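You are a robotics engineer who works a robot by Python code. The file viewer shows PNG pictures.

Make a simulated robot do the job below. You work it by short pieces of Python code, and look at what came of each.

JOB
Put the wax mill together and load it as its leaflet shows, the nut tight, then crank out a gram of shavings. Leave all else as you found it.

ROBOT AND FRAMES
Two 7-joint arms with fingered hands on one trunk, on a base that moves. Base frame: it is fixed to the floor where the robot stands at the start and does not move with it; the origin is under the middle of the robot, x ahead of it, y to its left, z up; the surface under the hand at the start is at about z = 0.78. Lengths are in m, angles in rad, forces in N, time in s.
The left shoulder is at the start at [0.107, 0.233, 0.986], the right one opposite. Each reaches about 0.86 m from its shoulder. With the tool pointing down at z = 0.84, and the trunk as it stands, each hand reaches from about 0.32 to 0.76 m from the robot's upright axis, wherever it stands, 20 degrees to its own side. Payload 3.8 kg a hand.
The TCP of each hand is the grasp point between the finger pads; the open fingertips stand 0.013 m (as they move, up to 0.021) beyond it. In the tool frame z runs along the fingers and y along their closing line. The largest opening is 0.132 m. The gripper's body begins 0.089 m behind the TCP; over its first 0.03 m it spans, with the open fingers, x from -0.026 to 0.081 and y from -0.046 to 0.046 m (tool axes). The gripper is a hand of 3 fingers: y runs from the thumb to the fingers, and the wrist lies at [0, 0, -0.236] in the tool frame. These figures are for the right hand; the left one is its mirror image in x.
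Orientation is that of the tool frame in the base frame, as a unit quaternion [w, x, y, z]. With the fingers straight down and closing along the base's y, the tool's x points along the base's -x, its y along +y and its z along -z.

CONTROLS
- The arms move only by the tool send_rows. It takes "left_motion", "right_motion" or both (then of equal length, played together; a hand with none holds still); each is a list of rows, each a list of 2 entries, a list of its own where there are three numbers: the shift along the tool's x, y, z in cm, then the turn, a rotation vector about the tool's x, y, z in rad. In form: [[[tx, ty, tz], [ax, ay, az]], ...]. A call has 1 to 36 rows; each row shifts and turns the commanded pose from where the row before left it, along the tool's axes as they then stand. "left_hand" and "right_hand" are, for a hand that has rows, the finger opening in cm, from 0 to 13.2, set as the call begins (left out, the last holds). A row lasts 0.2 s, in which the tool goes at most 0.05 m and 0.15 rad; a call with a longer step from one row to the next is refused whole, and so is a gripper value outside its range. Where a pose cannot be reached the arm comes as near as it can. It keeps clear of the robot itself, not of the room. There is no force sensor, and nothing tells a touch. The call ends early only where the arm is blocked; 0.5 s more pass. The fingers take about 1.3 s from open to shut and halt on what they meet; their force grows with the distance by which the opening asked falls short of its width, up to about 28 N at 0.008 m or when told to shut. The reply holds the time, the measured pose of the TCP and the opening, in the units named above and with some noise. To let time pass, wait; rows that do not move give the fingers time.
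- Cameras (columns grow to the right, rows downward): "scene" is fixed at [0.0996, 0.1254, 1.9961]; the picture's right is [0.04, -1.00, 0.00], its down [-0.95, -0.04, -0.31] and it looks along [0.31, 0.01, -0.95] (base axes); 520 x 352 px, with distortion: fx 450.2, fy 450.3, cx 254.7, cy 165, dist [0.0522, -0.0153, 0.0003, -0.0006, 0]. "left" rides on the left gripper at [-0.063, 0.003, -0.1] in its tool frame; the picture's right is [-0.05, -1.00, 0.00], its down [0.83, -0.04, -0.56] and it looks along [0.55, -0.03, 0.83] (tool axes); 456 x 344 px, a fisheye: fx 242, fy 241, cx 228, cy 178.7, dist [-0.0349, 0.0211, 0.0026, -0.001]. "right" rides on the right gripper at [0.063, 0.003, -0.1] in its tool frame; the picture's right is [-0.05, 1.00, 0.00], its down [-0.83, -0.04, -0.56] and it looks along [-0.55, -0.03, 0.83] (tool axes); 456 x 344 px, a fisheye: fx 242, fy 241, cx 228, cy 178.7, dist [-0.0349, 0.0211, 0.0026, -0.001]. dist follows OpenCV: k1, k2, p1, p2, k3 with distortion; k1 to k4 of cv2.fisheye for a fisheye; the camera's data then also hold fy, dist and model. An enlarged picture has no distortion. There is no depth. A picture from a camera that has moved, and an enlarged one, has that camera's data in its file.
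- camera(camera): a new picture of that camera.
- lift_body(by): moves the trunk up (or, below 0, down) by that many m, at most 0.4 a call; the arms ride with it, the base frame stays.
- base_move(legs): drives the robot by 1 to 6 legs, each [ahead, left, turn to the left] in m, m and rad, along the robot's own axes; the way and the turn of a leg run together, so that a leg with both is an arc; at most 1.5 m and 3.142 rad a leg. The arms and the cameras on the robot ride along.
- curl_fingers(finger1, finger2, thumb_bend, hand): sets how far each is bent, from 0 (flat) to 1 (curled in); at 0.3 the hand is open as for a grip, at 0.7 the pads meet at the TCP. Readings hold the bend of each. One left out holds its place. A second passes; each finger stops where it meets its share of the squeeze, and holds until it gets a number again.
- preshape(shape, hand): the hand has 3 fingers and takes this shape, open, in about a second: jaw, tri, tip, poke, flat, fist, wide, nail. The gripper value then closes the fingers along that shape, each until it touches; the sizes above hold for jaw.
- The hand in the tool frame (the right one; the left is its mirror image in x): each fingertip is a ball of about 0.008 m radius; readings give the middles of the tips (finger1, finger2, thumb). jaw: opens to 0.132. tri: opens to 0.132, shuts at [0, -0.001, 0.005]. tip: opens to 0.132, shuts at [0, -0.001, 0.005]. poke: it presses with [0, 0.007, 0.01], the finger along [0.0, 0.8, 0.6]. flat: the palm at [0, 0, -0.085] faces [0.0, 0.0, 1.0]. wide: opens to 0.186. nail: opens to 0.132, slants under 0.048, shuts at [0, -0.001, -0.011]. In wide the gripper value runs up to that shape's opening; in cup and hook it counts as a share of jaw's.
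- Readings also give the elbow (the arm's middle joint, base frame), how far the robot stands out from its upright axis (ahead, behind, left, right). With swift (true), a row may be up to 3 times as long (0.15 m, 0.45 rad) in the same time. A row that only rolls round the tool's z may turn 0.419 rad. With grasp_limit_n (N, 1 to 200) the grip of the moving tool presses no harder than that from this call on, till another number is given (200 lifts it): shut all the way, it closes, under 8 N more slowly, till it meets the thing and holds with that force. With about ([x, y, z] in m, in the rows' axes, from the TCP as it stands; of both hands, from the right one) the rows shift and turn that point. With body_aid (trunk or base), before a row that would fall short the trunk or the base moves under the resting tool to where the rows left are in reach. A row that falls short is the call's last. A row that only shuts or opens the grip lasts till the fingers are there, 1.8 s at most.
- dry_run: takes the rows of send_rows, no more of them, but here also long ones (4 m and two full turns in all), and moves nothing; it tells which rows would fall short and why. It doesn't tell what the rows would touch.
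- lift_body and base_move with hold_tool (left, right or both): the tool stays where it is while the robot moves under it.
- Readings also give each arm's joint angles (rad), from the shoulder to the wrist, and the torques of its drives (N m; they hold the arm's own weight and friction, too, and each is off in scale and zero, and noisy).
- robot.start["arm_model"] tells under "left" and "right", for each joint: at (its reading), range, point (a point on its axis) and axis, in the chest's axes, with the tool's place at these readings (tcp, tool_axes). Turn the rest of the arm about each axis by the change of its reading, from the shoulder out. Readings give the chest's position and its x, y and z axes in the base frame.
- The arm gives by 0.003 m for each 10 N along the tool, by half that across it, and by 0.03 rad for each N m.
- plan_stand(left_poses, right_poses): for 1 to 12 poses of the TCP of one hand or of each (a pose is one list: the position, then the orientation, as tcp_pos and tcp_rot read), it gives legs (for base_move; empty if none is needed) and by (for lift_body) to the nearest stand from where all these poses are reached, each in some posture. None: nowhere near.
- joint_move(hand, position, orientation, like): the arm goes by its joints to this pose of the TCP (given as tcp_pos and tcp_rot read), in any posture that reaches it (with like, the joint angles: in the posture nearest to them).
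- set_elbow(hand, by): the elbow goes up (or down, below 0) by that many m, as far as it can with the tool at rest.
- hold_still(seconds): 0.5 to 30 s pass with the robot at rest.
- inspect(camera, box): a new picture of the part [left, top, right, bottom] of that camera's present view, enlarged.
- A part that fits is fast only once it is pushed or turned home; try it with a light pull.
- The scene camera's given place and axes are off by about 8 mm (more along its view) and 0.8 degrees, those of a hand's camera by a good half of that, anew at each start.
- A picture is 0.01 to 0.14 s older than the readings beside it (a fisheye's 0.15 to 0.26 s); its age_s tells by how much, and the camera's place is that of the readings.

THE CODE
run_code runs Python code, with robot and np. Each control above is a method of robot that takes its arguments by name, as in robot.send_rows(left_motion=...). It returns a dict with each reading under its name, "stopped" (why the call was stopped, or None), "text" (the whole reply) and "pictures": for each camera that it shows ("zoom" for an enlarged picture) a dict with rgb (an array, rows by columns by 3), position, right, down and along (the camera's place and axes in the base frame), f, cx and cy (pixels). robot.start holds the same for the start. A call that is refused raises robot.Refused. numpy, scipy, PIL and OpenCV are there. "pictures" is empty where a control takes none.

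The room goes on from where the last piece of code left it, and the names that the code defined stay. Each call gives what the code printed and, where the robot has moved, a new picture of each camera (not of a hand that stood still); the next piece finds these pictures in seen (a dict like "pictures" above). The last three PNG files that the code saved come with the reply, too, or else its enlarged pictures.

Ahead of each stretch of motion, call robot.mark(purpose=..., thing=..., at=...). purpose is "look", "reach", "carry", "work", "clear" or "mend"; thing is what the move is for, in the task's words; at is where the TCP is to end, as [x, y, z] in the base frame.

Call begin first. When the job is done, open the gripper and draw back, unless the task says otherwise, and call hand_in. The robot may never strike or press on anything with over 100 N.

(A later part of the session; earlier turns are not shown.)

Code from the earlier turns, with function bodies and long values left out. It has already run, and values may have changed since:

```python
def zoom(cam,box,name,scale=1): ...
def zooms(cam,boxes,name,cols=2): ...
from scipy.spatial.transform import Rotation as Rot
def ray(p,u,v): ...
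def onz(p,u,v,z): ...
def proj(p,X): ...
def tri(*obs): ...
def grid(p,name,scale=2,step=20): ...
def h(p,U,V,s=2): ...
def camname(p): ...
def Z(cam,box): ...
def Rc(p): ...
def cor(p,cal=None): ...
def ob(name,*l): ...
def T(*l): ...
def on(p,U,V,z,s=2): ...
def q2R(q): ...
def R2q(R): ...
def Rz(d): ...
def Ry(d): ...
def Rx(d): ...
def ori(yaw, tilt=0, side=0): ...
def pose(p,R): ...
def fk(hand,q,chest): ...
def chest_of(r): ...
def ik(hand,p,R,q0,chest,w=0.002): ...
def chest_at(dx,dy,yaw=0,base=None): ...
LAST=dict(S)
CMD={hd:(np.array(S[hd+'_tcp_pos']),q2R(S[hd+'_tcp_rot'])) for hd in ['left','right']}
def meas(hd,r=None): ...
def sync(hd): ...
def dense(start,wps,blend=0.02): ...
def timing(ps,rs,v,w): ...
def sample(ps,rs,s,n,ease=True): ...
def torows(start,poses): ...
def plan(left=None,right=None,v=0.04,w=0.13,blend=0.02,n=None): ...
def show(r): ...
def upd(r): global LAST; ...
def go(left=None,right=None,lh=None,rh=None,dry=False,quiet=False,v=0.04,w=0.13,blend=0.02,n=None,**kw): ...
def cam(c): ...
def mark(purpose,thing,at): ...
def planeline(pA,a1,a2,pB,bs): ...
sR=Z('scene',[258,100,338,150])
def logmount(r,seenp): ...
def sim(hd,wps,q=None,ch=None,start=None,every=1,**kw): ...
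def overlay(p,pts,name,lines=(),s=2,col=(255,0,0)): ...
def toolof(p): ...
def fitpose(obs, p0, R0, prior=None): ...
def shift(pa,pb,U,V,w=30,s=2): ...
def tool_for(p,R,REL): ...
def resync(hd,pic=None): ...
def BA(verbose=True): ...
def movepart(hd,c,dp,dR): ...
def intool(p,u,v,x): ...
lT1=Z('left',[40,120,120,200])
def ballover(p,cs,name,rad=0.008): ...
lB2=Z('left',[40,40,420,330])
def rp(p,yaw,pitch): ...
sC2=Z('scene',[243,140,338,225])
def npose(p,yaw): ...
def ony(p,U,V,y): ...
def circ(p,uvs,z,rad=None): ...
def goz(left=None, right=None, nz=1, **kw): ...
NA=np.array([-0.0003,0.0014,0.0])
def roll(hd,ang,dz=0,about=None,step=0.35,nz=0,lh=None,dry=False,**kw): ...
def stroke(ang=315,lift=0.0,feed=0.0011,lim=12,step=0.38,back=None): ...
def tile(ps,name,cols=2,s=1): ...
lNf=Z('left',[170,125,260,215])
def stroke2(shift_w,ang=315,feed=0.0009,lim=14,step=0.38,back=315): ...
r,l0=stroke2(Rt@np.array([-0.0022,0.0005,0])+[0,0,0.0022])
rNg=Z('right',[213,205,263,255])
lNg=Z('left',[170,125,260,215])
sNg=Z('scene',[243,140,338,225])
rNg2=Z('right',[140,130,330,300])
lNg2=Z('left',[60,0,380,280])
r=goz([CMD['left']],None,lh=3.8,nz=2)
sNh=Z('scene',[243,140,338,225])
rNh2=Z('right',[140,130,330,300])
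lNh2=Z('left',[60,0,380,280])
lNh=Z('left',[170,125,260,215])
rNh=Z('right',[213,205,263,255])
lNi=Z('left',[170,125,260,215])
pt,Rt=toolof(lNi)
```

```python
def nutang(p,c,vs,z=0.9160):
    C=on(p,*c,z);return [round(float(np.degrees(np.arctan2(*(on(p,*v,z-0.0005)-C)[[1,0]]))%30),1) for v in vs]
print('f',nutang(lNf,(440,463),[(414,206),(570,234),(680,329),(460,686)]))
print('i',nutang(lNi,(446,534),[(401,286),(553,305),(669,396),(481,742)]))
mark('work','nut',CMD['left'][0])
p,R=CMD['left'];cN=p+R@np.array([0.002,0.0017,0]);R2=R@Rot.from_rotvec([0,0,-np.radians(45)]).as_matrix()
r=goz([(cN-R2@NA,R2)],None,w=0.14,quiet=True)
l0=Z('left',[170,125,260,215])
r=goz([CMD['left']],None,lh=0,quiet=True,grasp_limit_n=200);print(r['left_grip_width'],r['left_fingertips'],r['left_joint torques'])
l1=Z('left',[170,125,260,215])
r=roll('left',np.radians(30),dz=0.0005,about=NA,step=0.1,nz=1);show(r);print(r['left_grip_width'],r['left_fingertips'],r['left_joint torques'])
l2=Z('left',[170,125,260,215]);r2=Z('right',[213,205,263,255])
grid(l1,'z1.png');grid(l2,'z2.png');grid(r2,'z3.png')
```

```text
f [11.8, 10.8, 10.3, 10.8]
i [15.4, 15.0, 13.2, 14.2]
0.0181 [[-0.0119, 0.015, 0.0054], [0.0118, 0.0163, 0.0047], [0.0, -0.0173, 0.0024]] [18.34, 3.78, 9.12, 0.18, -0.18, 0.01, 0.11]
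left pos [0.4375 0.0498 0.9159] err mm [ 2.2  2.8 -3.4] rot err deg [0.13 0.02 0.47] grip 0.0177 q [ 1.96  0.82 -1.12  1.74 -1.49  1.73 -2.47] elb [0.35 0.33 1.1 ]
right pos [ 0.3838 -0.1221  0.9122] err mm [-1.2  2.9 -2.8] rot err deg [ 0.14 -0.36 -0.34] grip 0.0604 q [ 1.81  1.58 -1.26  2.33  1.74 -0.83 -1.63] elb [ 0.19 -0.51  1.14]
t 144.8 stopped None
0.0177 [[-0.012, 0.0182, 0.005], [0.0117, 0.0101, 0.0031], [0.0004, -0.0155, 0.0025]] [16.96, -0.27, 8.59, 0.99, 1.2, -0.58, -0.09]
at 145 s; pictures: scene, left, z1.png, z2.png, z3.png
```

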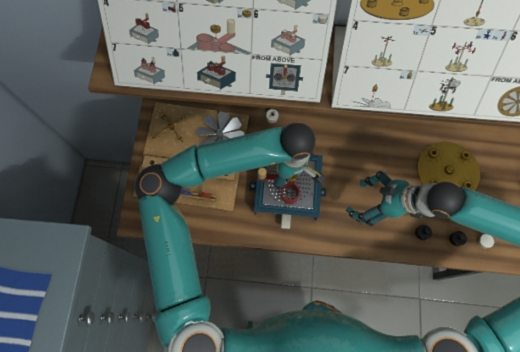

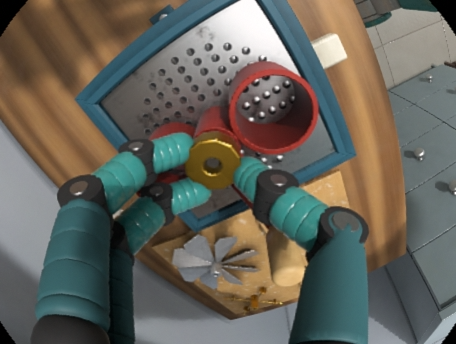

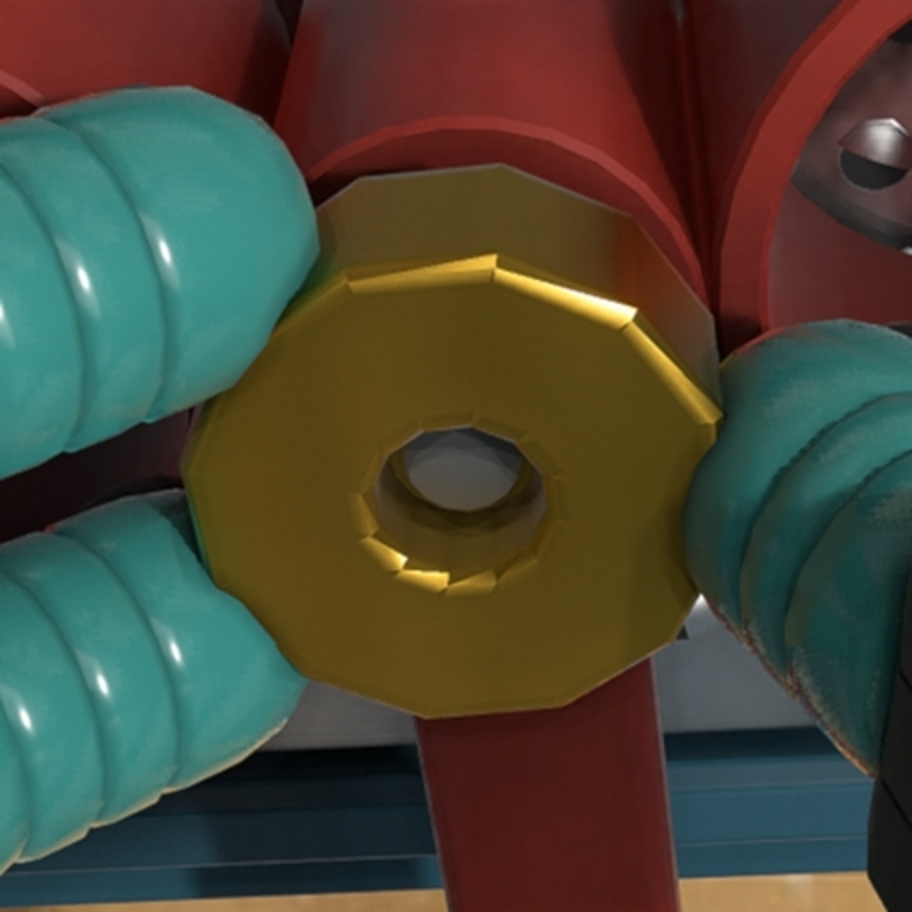

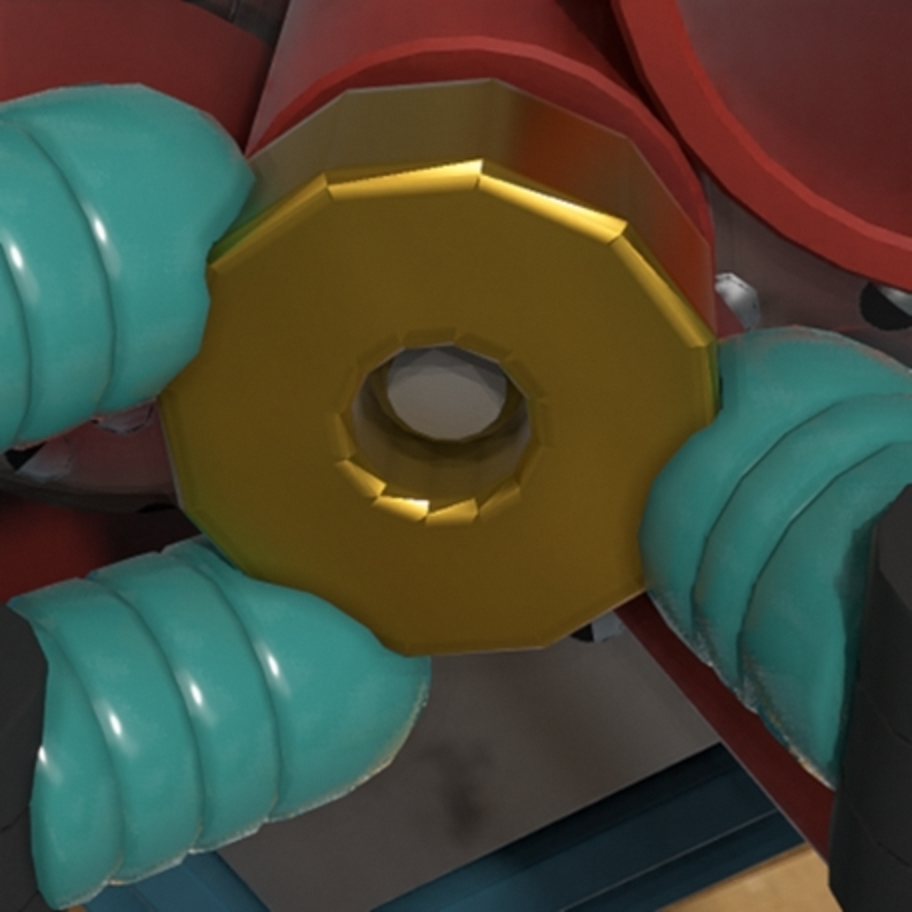

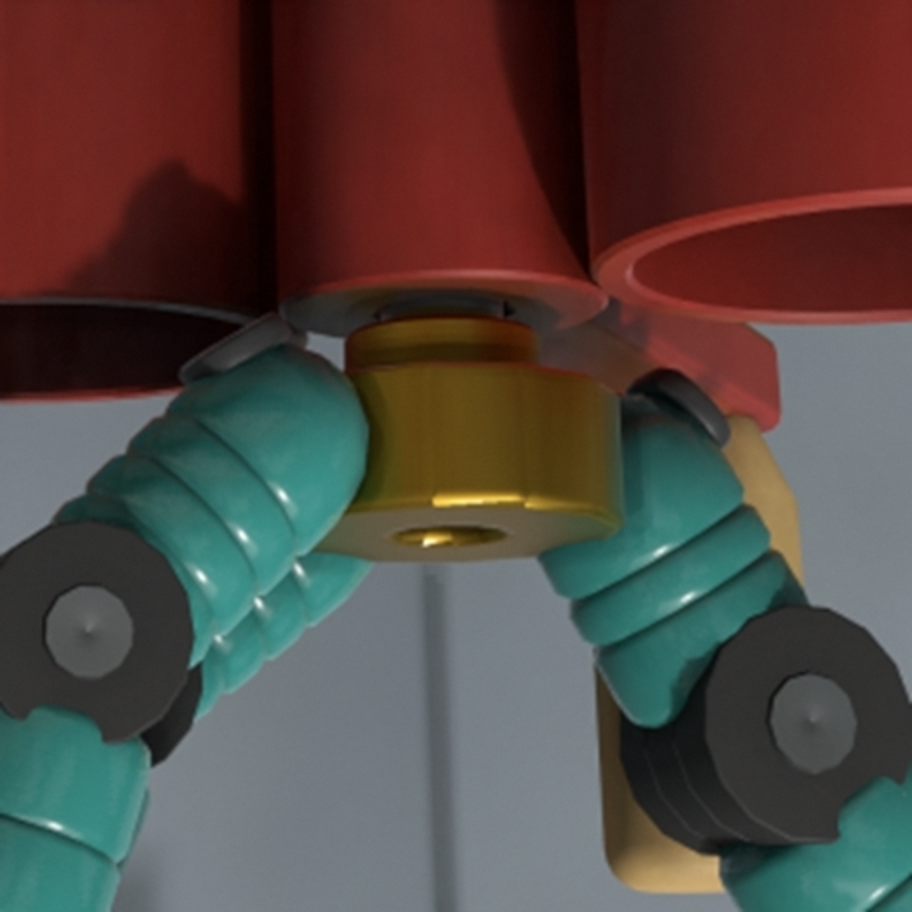

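```python
print('l1',nutang(l1,(460,503),[(497,255),(637,308),(345,272),(429,718)]))
print('l2',nutang(l2,(444,428),[(483,160),(627,221),(325,174),(543,648)]))
r=goz([CMD['left']],None,lh=3.8,nz=2,quiet=True)
l3=Z('left',[170,125,260,215]);grid(l3,'z1.png');r3=Z('right',[213,205,263,255]);grid(r3,'z2.png')
s3=Z('scene',[243,140,338,225]);grid(s3,'z3.png')
```

```text
l1 [14.4, 14.1, 15.2, 14.8]
l2 [14.5, 14.5, 14.4, 12.5]
at 146 s; pictures: scene, left, z1.png, z2.png, z3.png
```

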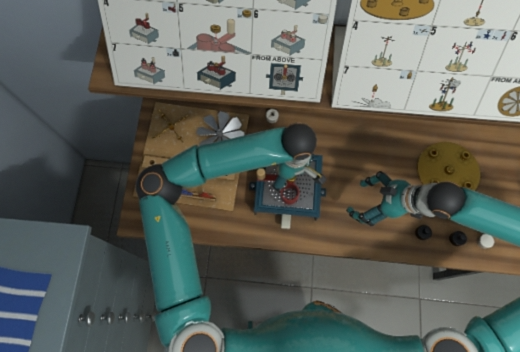

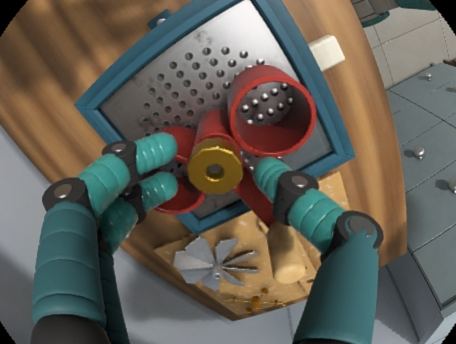

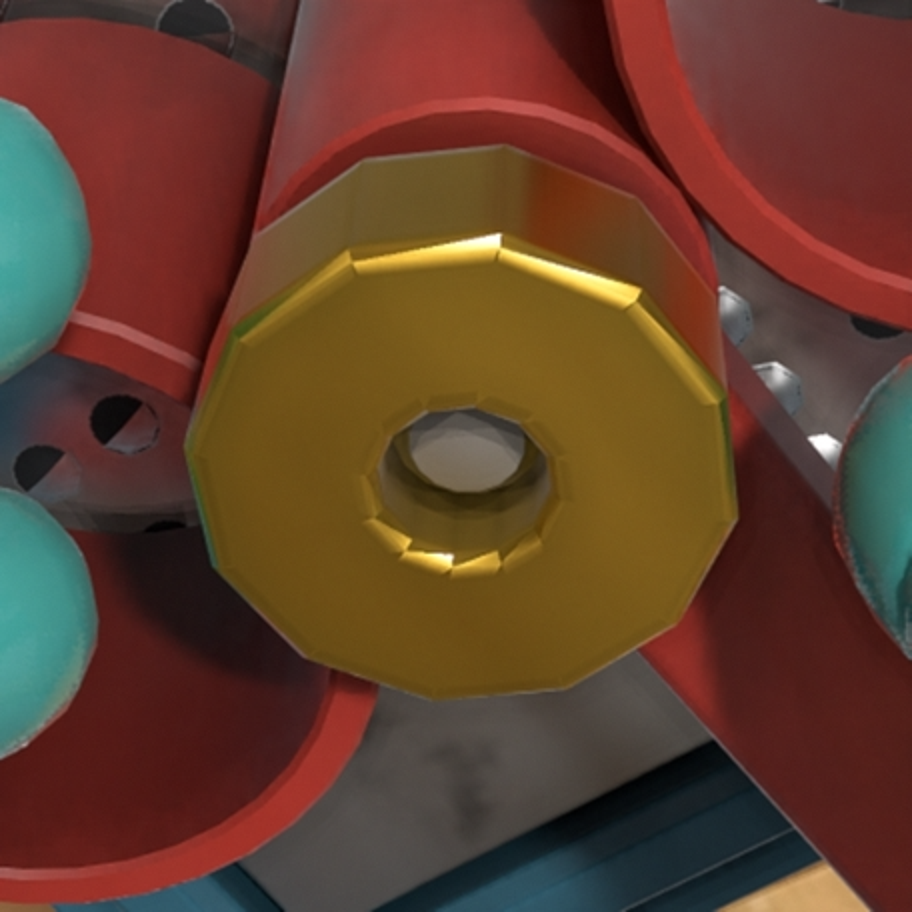

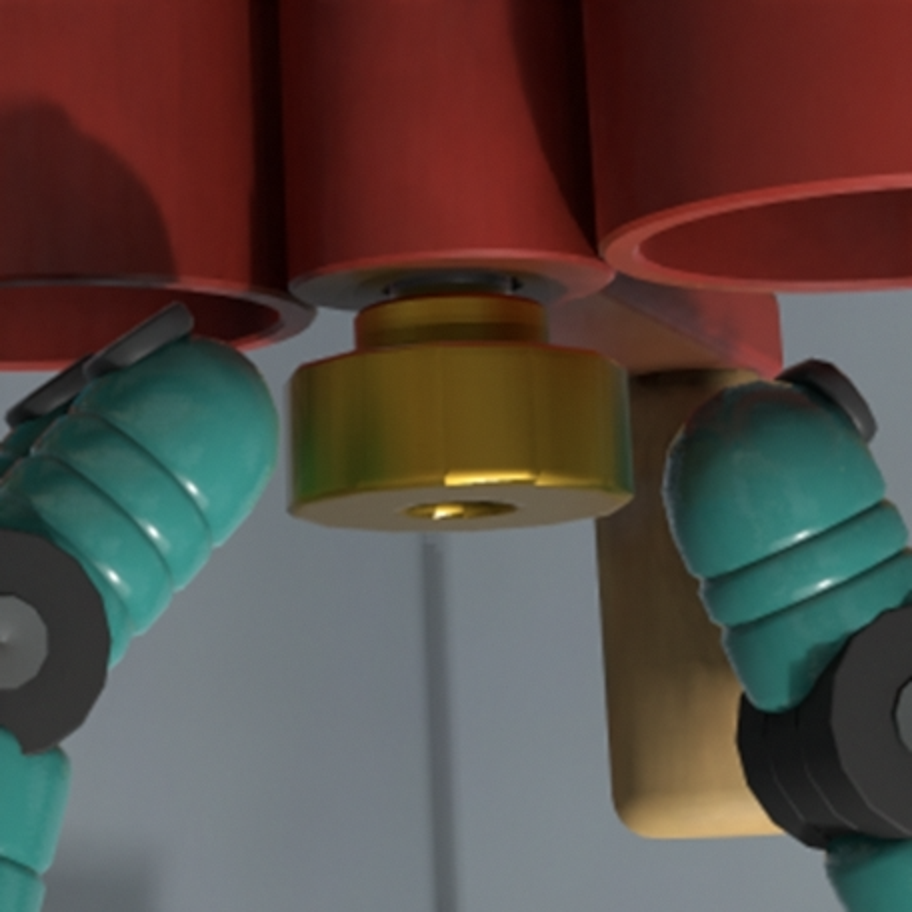

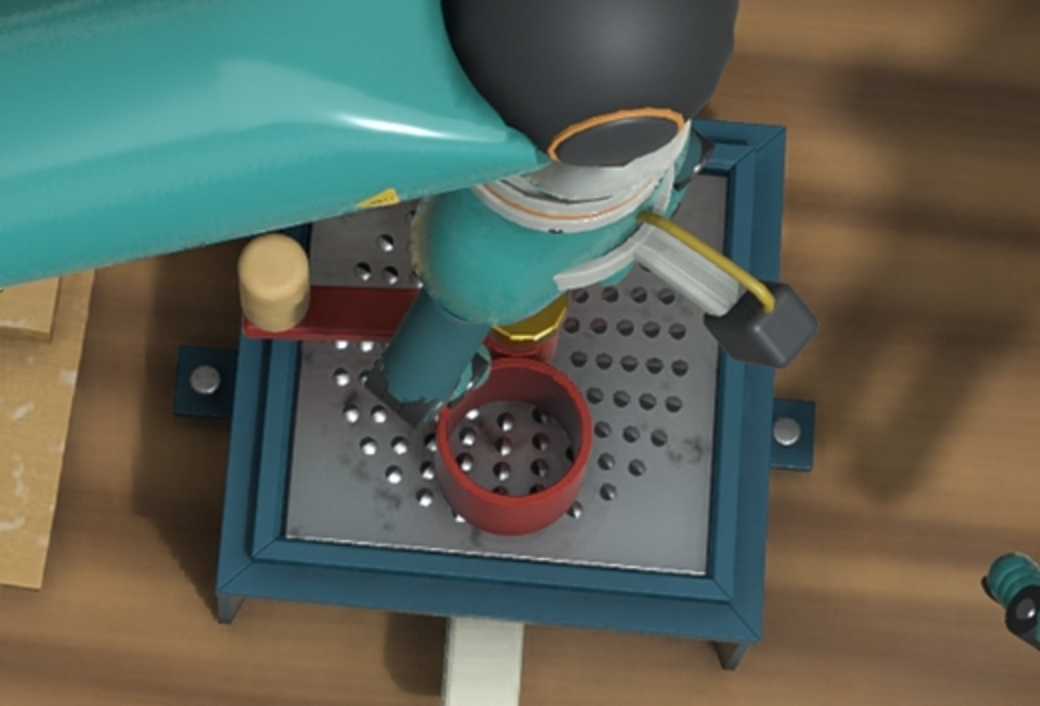

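```python
print('l3',nutang(l3,(466,483),[(501,235),(641,289),(350,252),(434,699)]))
print('wax2 top',T((sR,187,217),(lB2,158,385)),T((sR,187,217),(lT1,560,300)))
print('cups',on(sC2,518,195,0.898),on(sC2,511,427,0.898),on(s3,515,430,0.898),'knob',on(s3,274,265,0.938))
W2=on(sR,187,217,0.80);print(W2,on(sR,185,327,0.7815))
Rw_=ori(-20,13)
W=[([0.434,0.047,0.965],ori(-112)),([0.485,0.052,0.95],Ry(-25)@ori(-62)),([0.565,0.078,0.897],ori(-25,36)),([0.635,0.098,0.855],ori(-20,20)),([W2[0]-0.004,W2[1]+0.001,0.832],Rw_)]
resync('left',l3)
sim('left',W)
```

```text
l3 [14.9, 14.3, 15.6, 14.7]
wax2 top (array([0.6512, 0.0932, 0.8055]), [0.0004, 0.0004]) (array([0.6543, 0.0929, 0.7984]), [0.0002, 0.0002])
cups [0.4721 0.0464 0.898 ] [0.3979 0.048  0.898 ] [0.397  0.0467 0.898 ] knob [0.4346 0.121  0.938 ]
[0.6534 0.0928 0.8   ] [0.6348 0.0924 0.7815]
   [0.433 0.046 0.927] 0.0 [ 1.98  0.82 -1.11  1.73 -1.47  1.74 -2.41] elb [0.34 0.33 1.11] wr [0.43 0.05 1.16] shelf 0.071
   [0.434 0.047 0.947] 0.0 [ 2.02  0.82 -1.1   1.71 -1.44  1.77 -2.28] elb [0.34 0.33 1.12] wr [0.43 0.05 1.18] shelf 0.071
   [0.435 0.047 0.963] 0.0 [ 2.05  0.83 -1.09  1.7  -1.42  1.78 -2.16] elb [0.34 0.32 1.13] wr [0.43 0.05 1.2 ] shelf 0.072
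   [0.442 0.048 0.963] 0.0 [ 2.05  0.85 -1.09  1.74 -1.46  1.75 -2.04] elb [0.34 0.33 1.13] wr [0.43 0.05 1.2 ] shelf 0.078
   [0.449 0.048 0.961] 0.0 [ 2.04  0.87 -1.1   1.78 -1.51  1.71 -1.91] elb [0.34 0.34 1.13] wr [0.42 0.06 1.2 ] shelf 0.085
   [0.455 0.049 0.959] 0.0 [ 2.03  0.89 -1.1   1.81 -1.56  1.69 -1.78] elb [0.34 0.34 1.13] wr [0.41 0.06 1.19] shelf 0.093
   [0.462 0.05  0.957] 0.0 [ 2.03  0.9  -1.11  1.85 -1.62  1.66 -1.65] elb [0.34 0.35 1.13] wr [0.41 0.06 1.19] shelf 0.1
   [0.469 0.05  0.955] 0.0 [ 2.02  0.9  -1.12  1.88 -1.68  1.65 -1.52] elb [0.34 0.35 1.13] wr [0.4  0.06 1.18] shelf 0.107
   [0.476 0.051 0.953] 0.0 [ 2.02  0.9  -1.13  1.9  -1.75  1.65 -1.38] elb [0.34 0.35 1.12] wr [0.39 0.06 1.17] shelf 0.113
   [0.483 0.052 0.951] 0.0 [ 2.01  0.89 -1.14  1.92 -1.82  1.65 -1.24] elb [0.34 0.35 1.12] wr [0.39 0.05 1.17] shelf 0.118
   [0.494 0.055 0.944] 0.0 [ 1.98  0.91 -1.13  1.92 -1.86  1.61 -1.14] elb [0.33 0.35 1.11] wr [0.39 0.06 1.16] shelf 0.113
   [0.508 0.059 0.935] 0.0 [ 1.93  0.94 -1.11  1.92 -1.9   1.55 -1.07] elb [0.33 0.37 1.1 ] wr [0.4  0.08 1.15] shelf 0.103
   [0.522 0.064 0.926] 0.0 [ 1.87  0.96 -1.09  1.91 -1.94  1.48 -1.  ] elb [0.33 0.38 1.09] wr [0.41 0.09 1.13] shelf 0.095
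   [0.535 0.068 0.917] 0.0 [ 1.82  0.98 -1.07  1.9  -1.98  1.41 -0.92] elb [0.32 0.39 1.08] wr [0.42 0.11 1.12] shelf 0.09
   [0.549 0.073 0.908] 0.0 [ 1.76  1.   -1.05  1.89 -2.02  1.34 -0.84] elb [0.32 0.4  1.07] wr [0.43 0.12 1.11] shelf 0.089
   [0.566 0.078 0.897] 0.0 [ 1.71  1.   -1.03  1.85 -2.05  1.27 -0.77] elb [0.31 0.4  1.05] wr [0.44 0.13 1.09] shelf 0.088
   [0.597 0.087 0.878] 0.0 [ 1.74  0.92 -1.05  1.62 -1.97  1.3  -0.87] elb [0.33 0.38 1.05] wr [0.49 0.13 1.09] shelf 0.065
   [0.628 0.095 0.859] 0.0 [ 1.79  0.81 -1.07  1.34 -1.89  1.36 -1.02] elb [0.34 0.34 1.05] wr [0.55 0.13 1.08] shelf 0.069
   [0.643 0.096 0.842] 0.0 [ 1.82  0.7  -1.09  1.1  -1.85  1.4  -1.14] elb [0.35 0.31 1.05] wr [0.58 0.12 1.07] shelf 0.079
   [0.649 0.094 0.832] 0.0 [ 1.85  0.63 -1.1   0.96 -1.82  1.42 -1.21] elb [0.35 0.28 1.05] wr [0.6  0.11 1.06] shelf 0.086
at 146 s; pictures: none, as the robot has not moved
```

```python
mark('clear','nut',[0.434,0.047,0.965])
mark('reach','wax',[W2[0],W2[1],0.80])
r=goz(W,None,lh=5.6,blend=0.015,w=0.14)
lW=Z('left',[150,90,290,230]);grid(lW,'z1.png')
sW2=Z('scene',[243,140,338,225]);grid(sW2,'z2.png')
rW2=Z('right',[140,130,330,300]);grid(rW2,'z3.png')
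```

```text
left pos [0.6499 0.0948 0.8291] err mm [ 0.5  1.  -2.9] rot err deg [ 0.18 -0.1  -0.04] grip 0.0561 q [ 1.85  0.63 -1.16  0.94 -1.78  1.38 -1.21] elb [0.35 0.28 1.06]
right pos [ 0.3836 -0.1224  0.9124] err mm [-1.4  2.6 -2.6] rot err deg [ 0.34 -0.26 -0.22] grip 0.0604 q [ 1.8   1.57 -1.27  2.32  1.73 -0.82 -1.64] elb [ 0.19 -0.51  1.14]
t 150.8 stopped None
at 151 s; pictures: scene, left, z1.png, z2.png, z3.png
```

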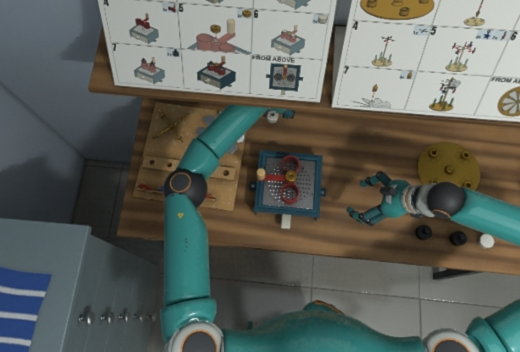

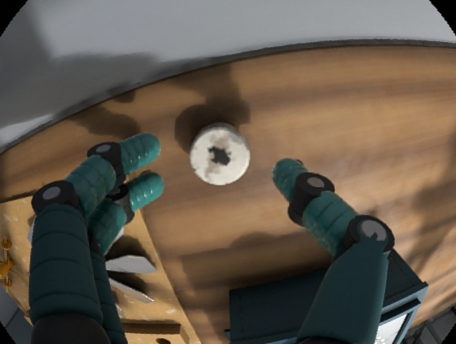

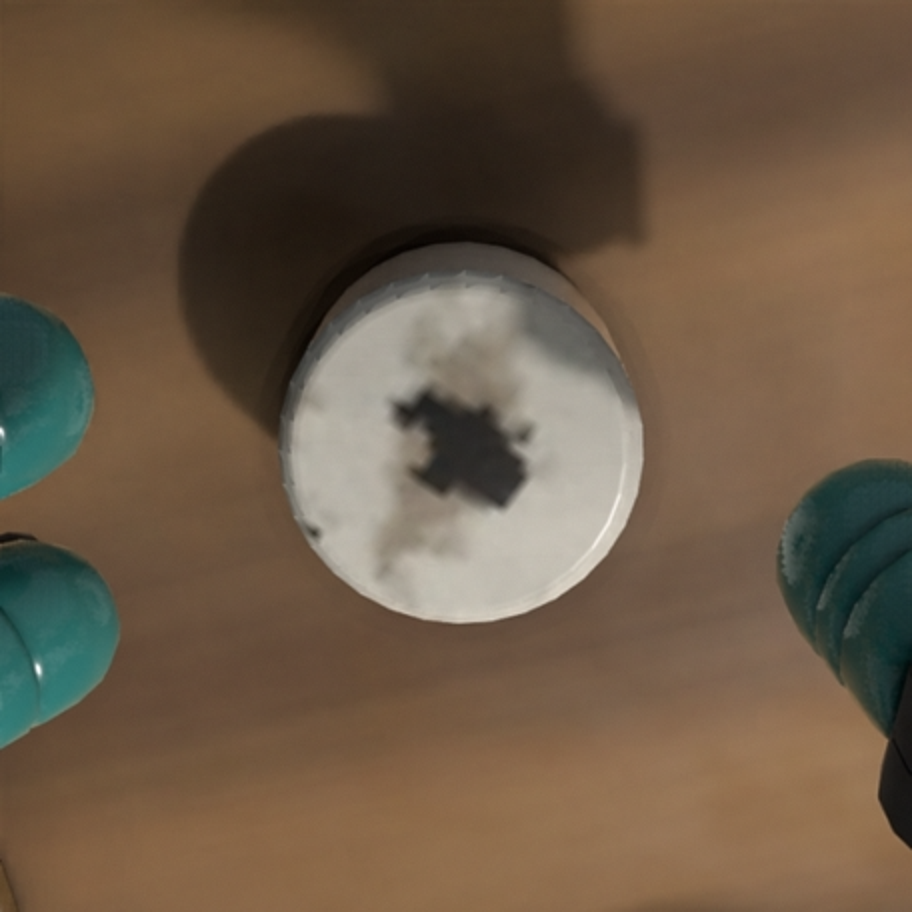

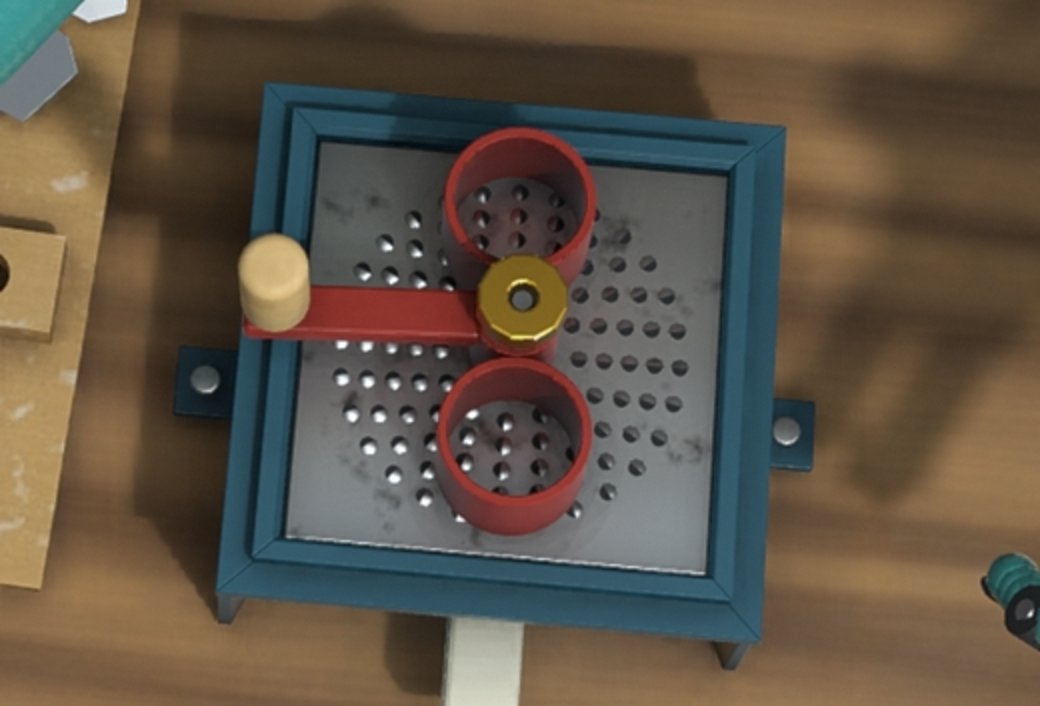

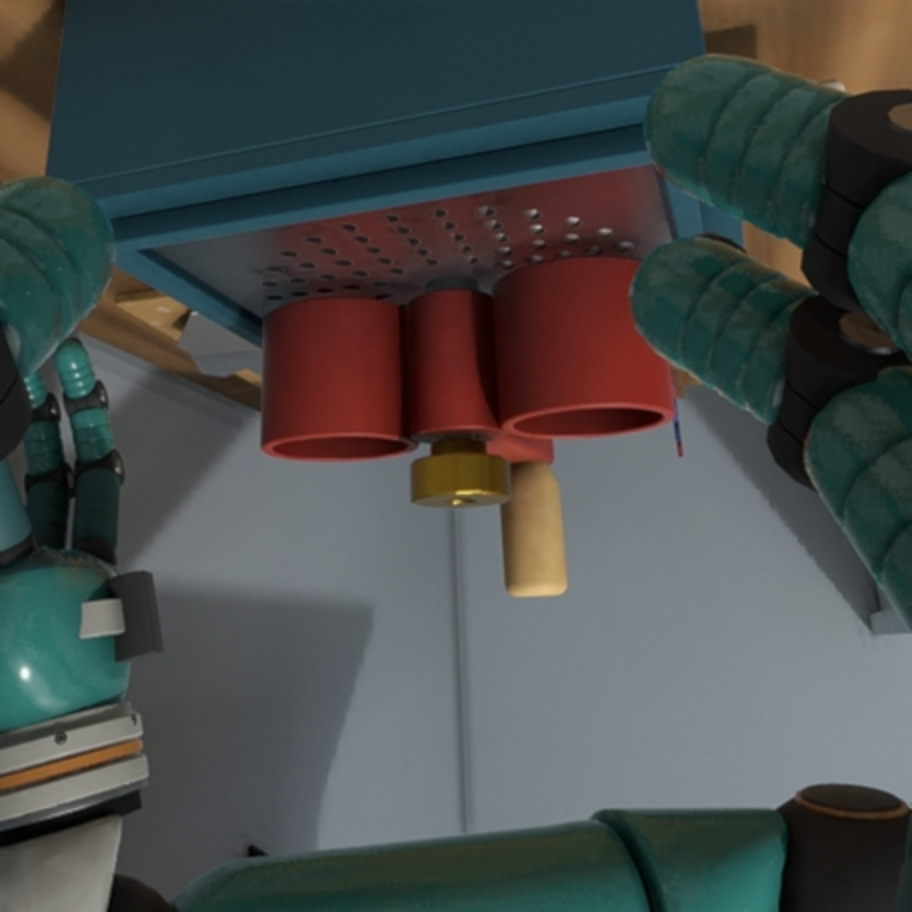

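```python
print(T((sR,187,217),(lW,461,452)))
wp=[(282,440),(330,325),(460,272),(590,330),(642,440),(600,560),(465,623),(330,575)]
for z in [0.799,0.8005,0.802]: print(z,circ(lW,wp,z-0.001))
o,dd=ray(cor(lW),*h(lW,465,241)[1:]);print('bottom far edge',on(lW,465,241,0.782))
resync('left',lW);print(CMD['left'][0])
c=circ(lW,wp,0.7995)[0];WX=np.array([c[0],c[1],0.8005])
gw=WX+[0,0,-0.0062]-0.0045*Rw_[:,2]-0.001*Rw_[:,1]
r=goz([(gw+[0,0,0.015],Rw_),(gw,Rw_)],None,v=0.012,blend=0.005,quiet=True,nz=0)
r=goz([CMD['left']],None,lh=0,grasp_limit_n=8);print(r['left_fingertips'])
lW2=Z('left',[150,100,290,240]);grid(lW2,'z1.png')
mark('carry','wax',[0.471,0.046,0.912])
r=goz([(gw+[-0.003,0,0.025],Rw_)],None,v=0.011,quiet=True)
lW3=Z('left',[150,100,290,240]);grid(lW3,'z2.png')
```

```text
(array([0.6523, 0.094 , 0.8029]), [0.0011, 0.0011])
0.799 (array([0.6508, 0.0959, 0.0185]), np.float64(0.00038))
0.8005 (array([0.6512, 0.0957, 0.0183]), np.float64(0.00038))
0.802 (array([0.6515, 0.0956, 0.0181]), np.float64(0.00037))
bottom far edge [0.6694 0.0898 0.782 ]
[0.6515 0.0963 0.83  ]
left pos [0.6486 0.0941 0.7979] err mm [-1.3 -1.  -0.8] rot err deg [0.02 0.41 0.06] grip 0.0306 q [ 1.81  0.61 -1.18  0.92 -1.79  1.33 -1.22] elb [0.35 0.28 1.04]
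right pos [ 0.3835 -0.1224  0.9123] err mm [-1.5  2.6 -2.7] rot err deg [ 0.34 -0.26 -0.22] grip 0.0604 q [ 1.8   1.57 -1.27  2.32  1.73 -0.82 -1.64] elb [ 0.19 -0.51  1.14]
t 153.7 stopped None
[[-0.0123, 0.0232, 0.0051], [0.012, 0.0217, 0.0045], [-0.0005, -0.0246, 0.0046]]
at 155 s; pictures: scene, left, z1.png, z2.png
```

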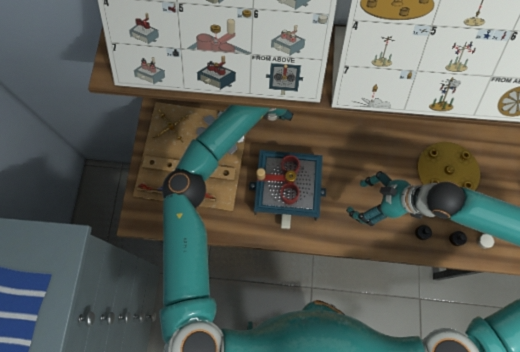

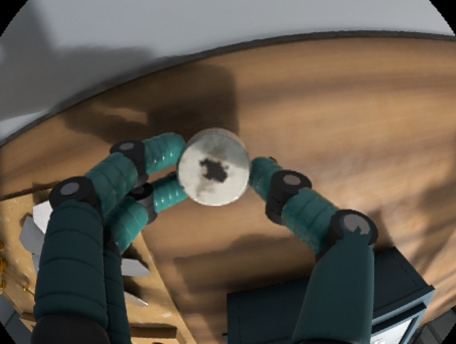

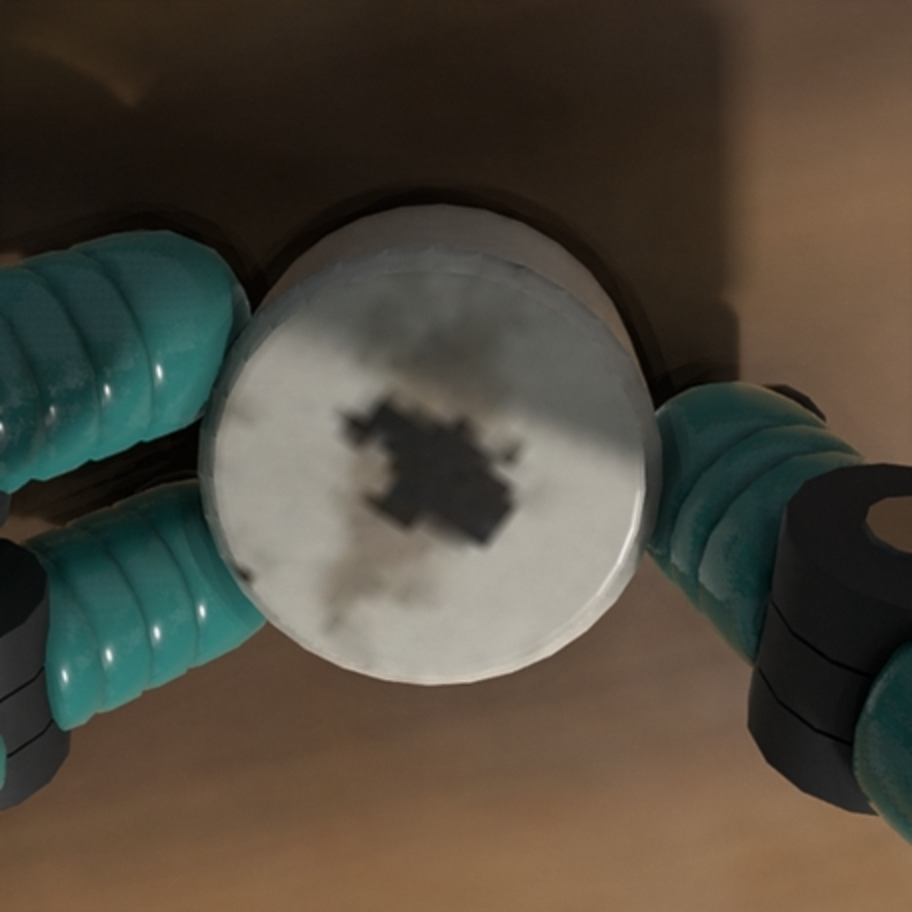

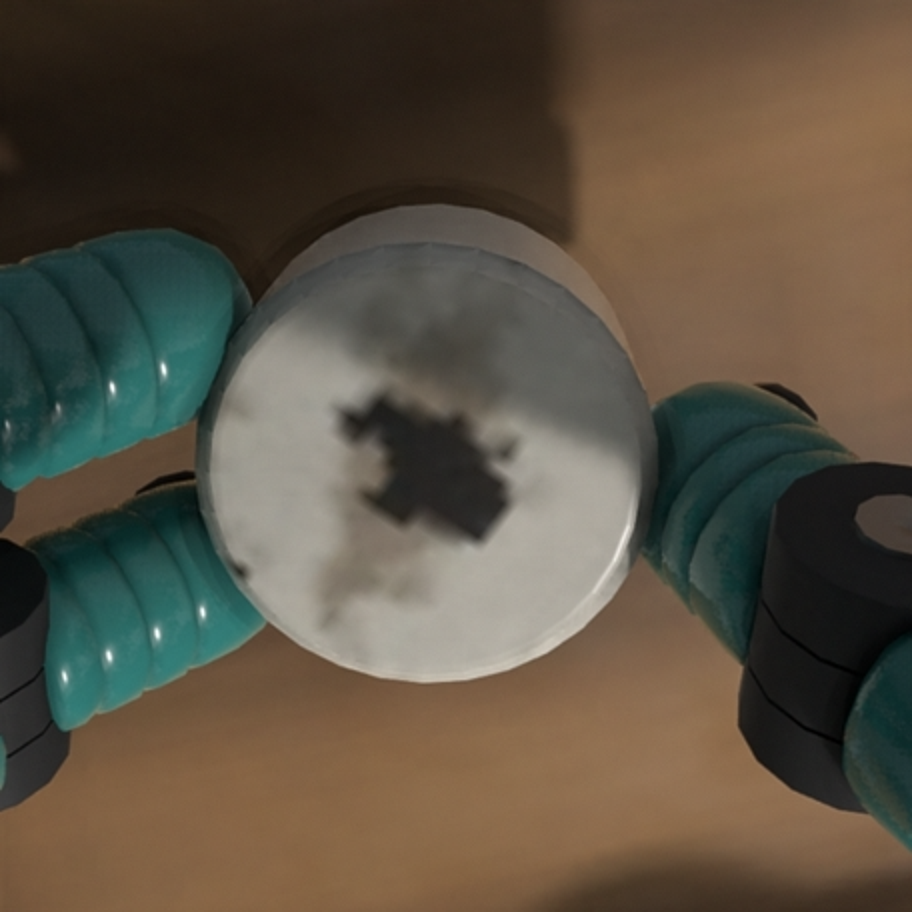

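```python
pt,Rt=toolof(lW2);c=circ(lW2,[(200,455),(262,312),(435,250),(590,310),(660,460),(600,620),(435,686),(268,620)],0.8000)[0];print(c)
RELW=(Rt.T@(np.array([c[0],c[1],0.801])-pt),Rt.T@Rz(-20));print(RELW[0])
CA=on(sW2,521,199,0.898);CB=on(sW2,515,430,0.898);print(CA,CB)
resync('left',lW3)
def wpose(p,pitch,yaw=-20): return tool_for(p,Rz(yaw)@Ry(-pitch),RELW)
W=[wpose([0.625,0.09,0.862],12),wpose([0.565,0.07,0.905],22),wpose([0.51,0.054,0.936],12),wpose([CA[0],CA[1],0.931],0)]
sim('left',W,v=0.035)
r=goz(W,None,v=0.035,blend=0.012,nz=2)
lW4=Z('left',[140,80,300,240]);grid(lW4,'z1.png')
rW4=Z('right',[175,190,255,270]);grid(rW4,'z2.png')
```

```text
[0.6505 0.0946 0.0184]
[-0.0016  0.001  -0.0022]
[0.4708 0.0454 0.898 ] [0.397  0.0467 0.898 ]
   [0.639 0.093 0.835] 0.0 [ 1.82  0.71 -1.16  1.13 -1.81  1.34 -1.1 ] elb [0.35 0.31 1.06] wr [0.58 0.12 1.06] shelf 0.086
   [0.625 0.089 0.856] 0.0 [ 1.79  0.82 -1.13  1.38 -1.9   1.29 -0.96] elb [0.34 0.34 1.06] wr [0.54 0.12 1.07] shelf 0.075
   [0.602 0.082 0.876] 0.0 [ 1.77  0.9  -1.11  1.59 -1.98  1.28 -0.81] elb [0.33 0.37 1.06] wr [0.5  0.12 1.08] shelf 0.066
   [0.576 0.073 0.894] 0.0 [ 1.76  0.95 -1.1   1.77 -2.05  1.29 -0.68] elb [0.32 0.38 1.07] wr [0.46 0.12 1.09] shelf 0.075
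   [0.55  0.065 0.91 ] 0.0 [ 1.78  0.96 -1.08  1.86 -2.02  1.36 -0.61] elb [0.32 0.38 1.08] wr [0.43 0.11 1.11] shelf 0.084
   [0.523 0.057 0.926] 0.0 [ 1.84  0.94 -1.07  1.87 -1.92  1.46 -0.58] elb [0.33 0.37 1.09] wr [0.42 0.09 1.14] shelf 0.086
   [0.496 0.05  0.932] 0.0 [ 1.88  0.91 -1.06  1.86 -1.8   1.56 -0.57] elb [0.33 0.36 1.1 ] wr [0.42 0.08 1.15] shelf 0.089
   [0.479 0.047 0.93 ] 0.0 [ 1.9   0.87 -1.07  1.83 -1.72  1.62 -0.56] elb [0.34 0.35 1.1 ] wr [0.42 0.07 1.16] shelf 0.086
   [0.469 0.045 0.929] 0.0 [ 1.91  0.86 -1.07  1.81 -1.68  1.65 -0.56] elb [0.34 0.34 1.1 ] wr [0.42 0.06 1.16] shelf 0.084
left pos [0.4692 0.045  0.9265] err mm [-0.3  0.2 -2.1] rot err deg [-0.11  0.02  0.01] grip 0.0302 q [ 1.92  0.87 -1.08  1.82 -1.68  1.63 -0.56] elb [0.34 0.35 1.1 ]
right pos [ 0.3836 -0.1224  0.9124] err mm [-1.4  2.6 -2.6] rot err deg [ 0.34 -0.26 -0.22] grip 0.0604 q [ 1.8   1.57 -1.27  2.32  1.73 -0.82 -1.64] elb [ 0.19 -0.51  1.14]
t 156.9 stopped None
at 157 s; pictures: scene, left, z1.png, z2.png
```

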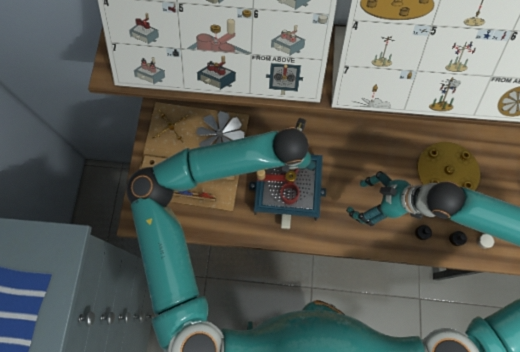

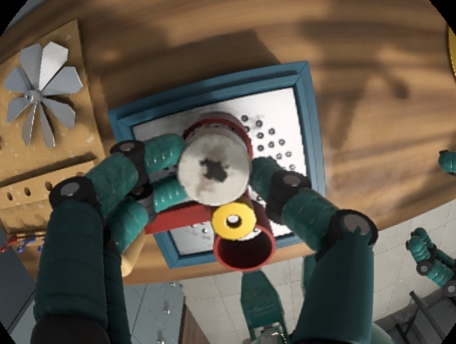

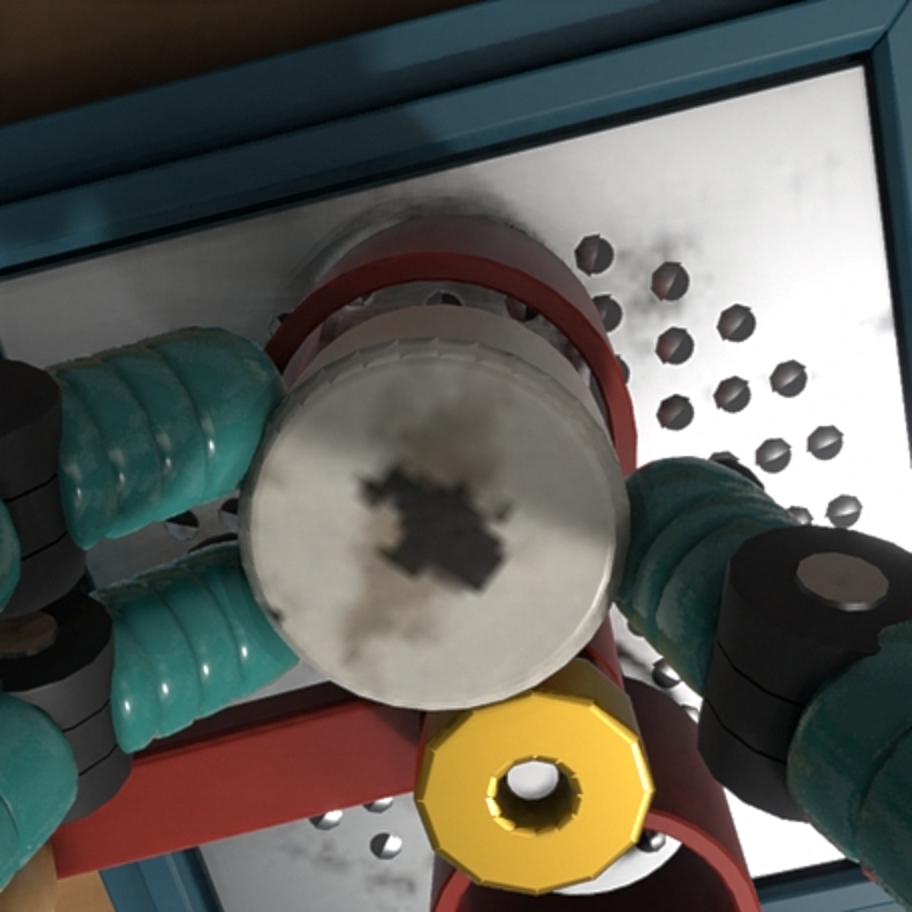

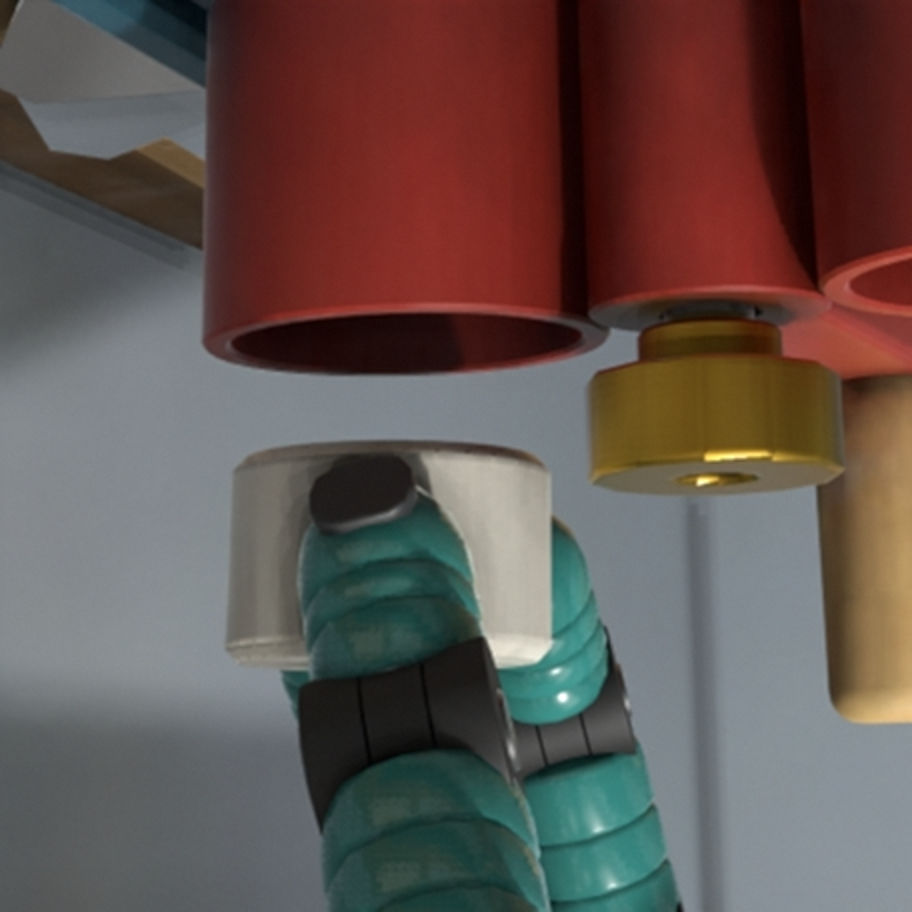

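```python
zt=ony(rW4,389,652,0.0455)[2];zr=ony(rW4,405,339,0.0455)[2];print(ony(rW4,389,652,0.0455),ony(rW4,392,465,0.0455),ony(rW4,405,339,0.0455))
cw=circ(lW4,[(239,530),(290,395),(435,339),(570,392),(629,520),(575,660),(440,711),(290,650)],zt-0.001);cc=circ(lW4,[(265,347),(330,285),(430,252),(540,276),(610,345),(636,440)],zr,0.0237)
print(cw,cc,(cw[0]-cc[0])[:2]*1000)
```

```text
[0.4742 0.0455 0.9332] [0.4739 0.0455 0.9128] [0.4723 0.0455 0.8986]
(array([0.4729, 0.0454, 0.0178]), np.float64(0.00021)) (array([0.4705, 0.0468, 0.01  ]), np.float64(0.00062)) [ 2.3791 -1.4176]
at 157 s; pictures: none, as the robot has not moved
```

```python
cw_=np.array([0.473,0.0455,0.913]);d=np.array([-0.002,0.0013,0]);dR=Ry(-1.0)
W=[movepart('left',cw_,d+[0,0,-0.008],dR),movepart('left',cw_,d+[0,0,-0.0165],dR)]
r=goz(W,None,v=0.007,blend=0.003,nz=2,quiet=True)
rW5=Z('right',[175,190,255,270]);grid(rW5,'z1.png')
lW5=Z('left',[140,80,300,240]);grid(lW5,'z2.png')
```

```text
at 158 s; pictures: scene, left, z1.png, z2.png
```

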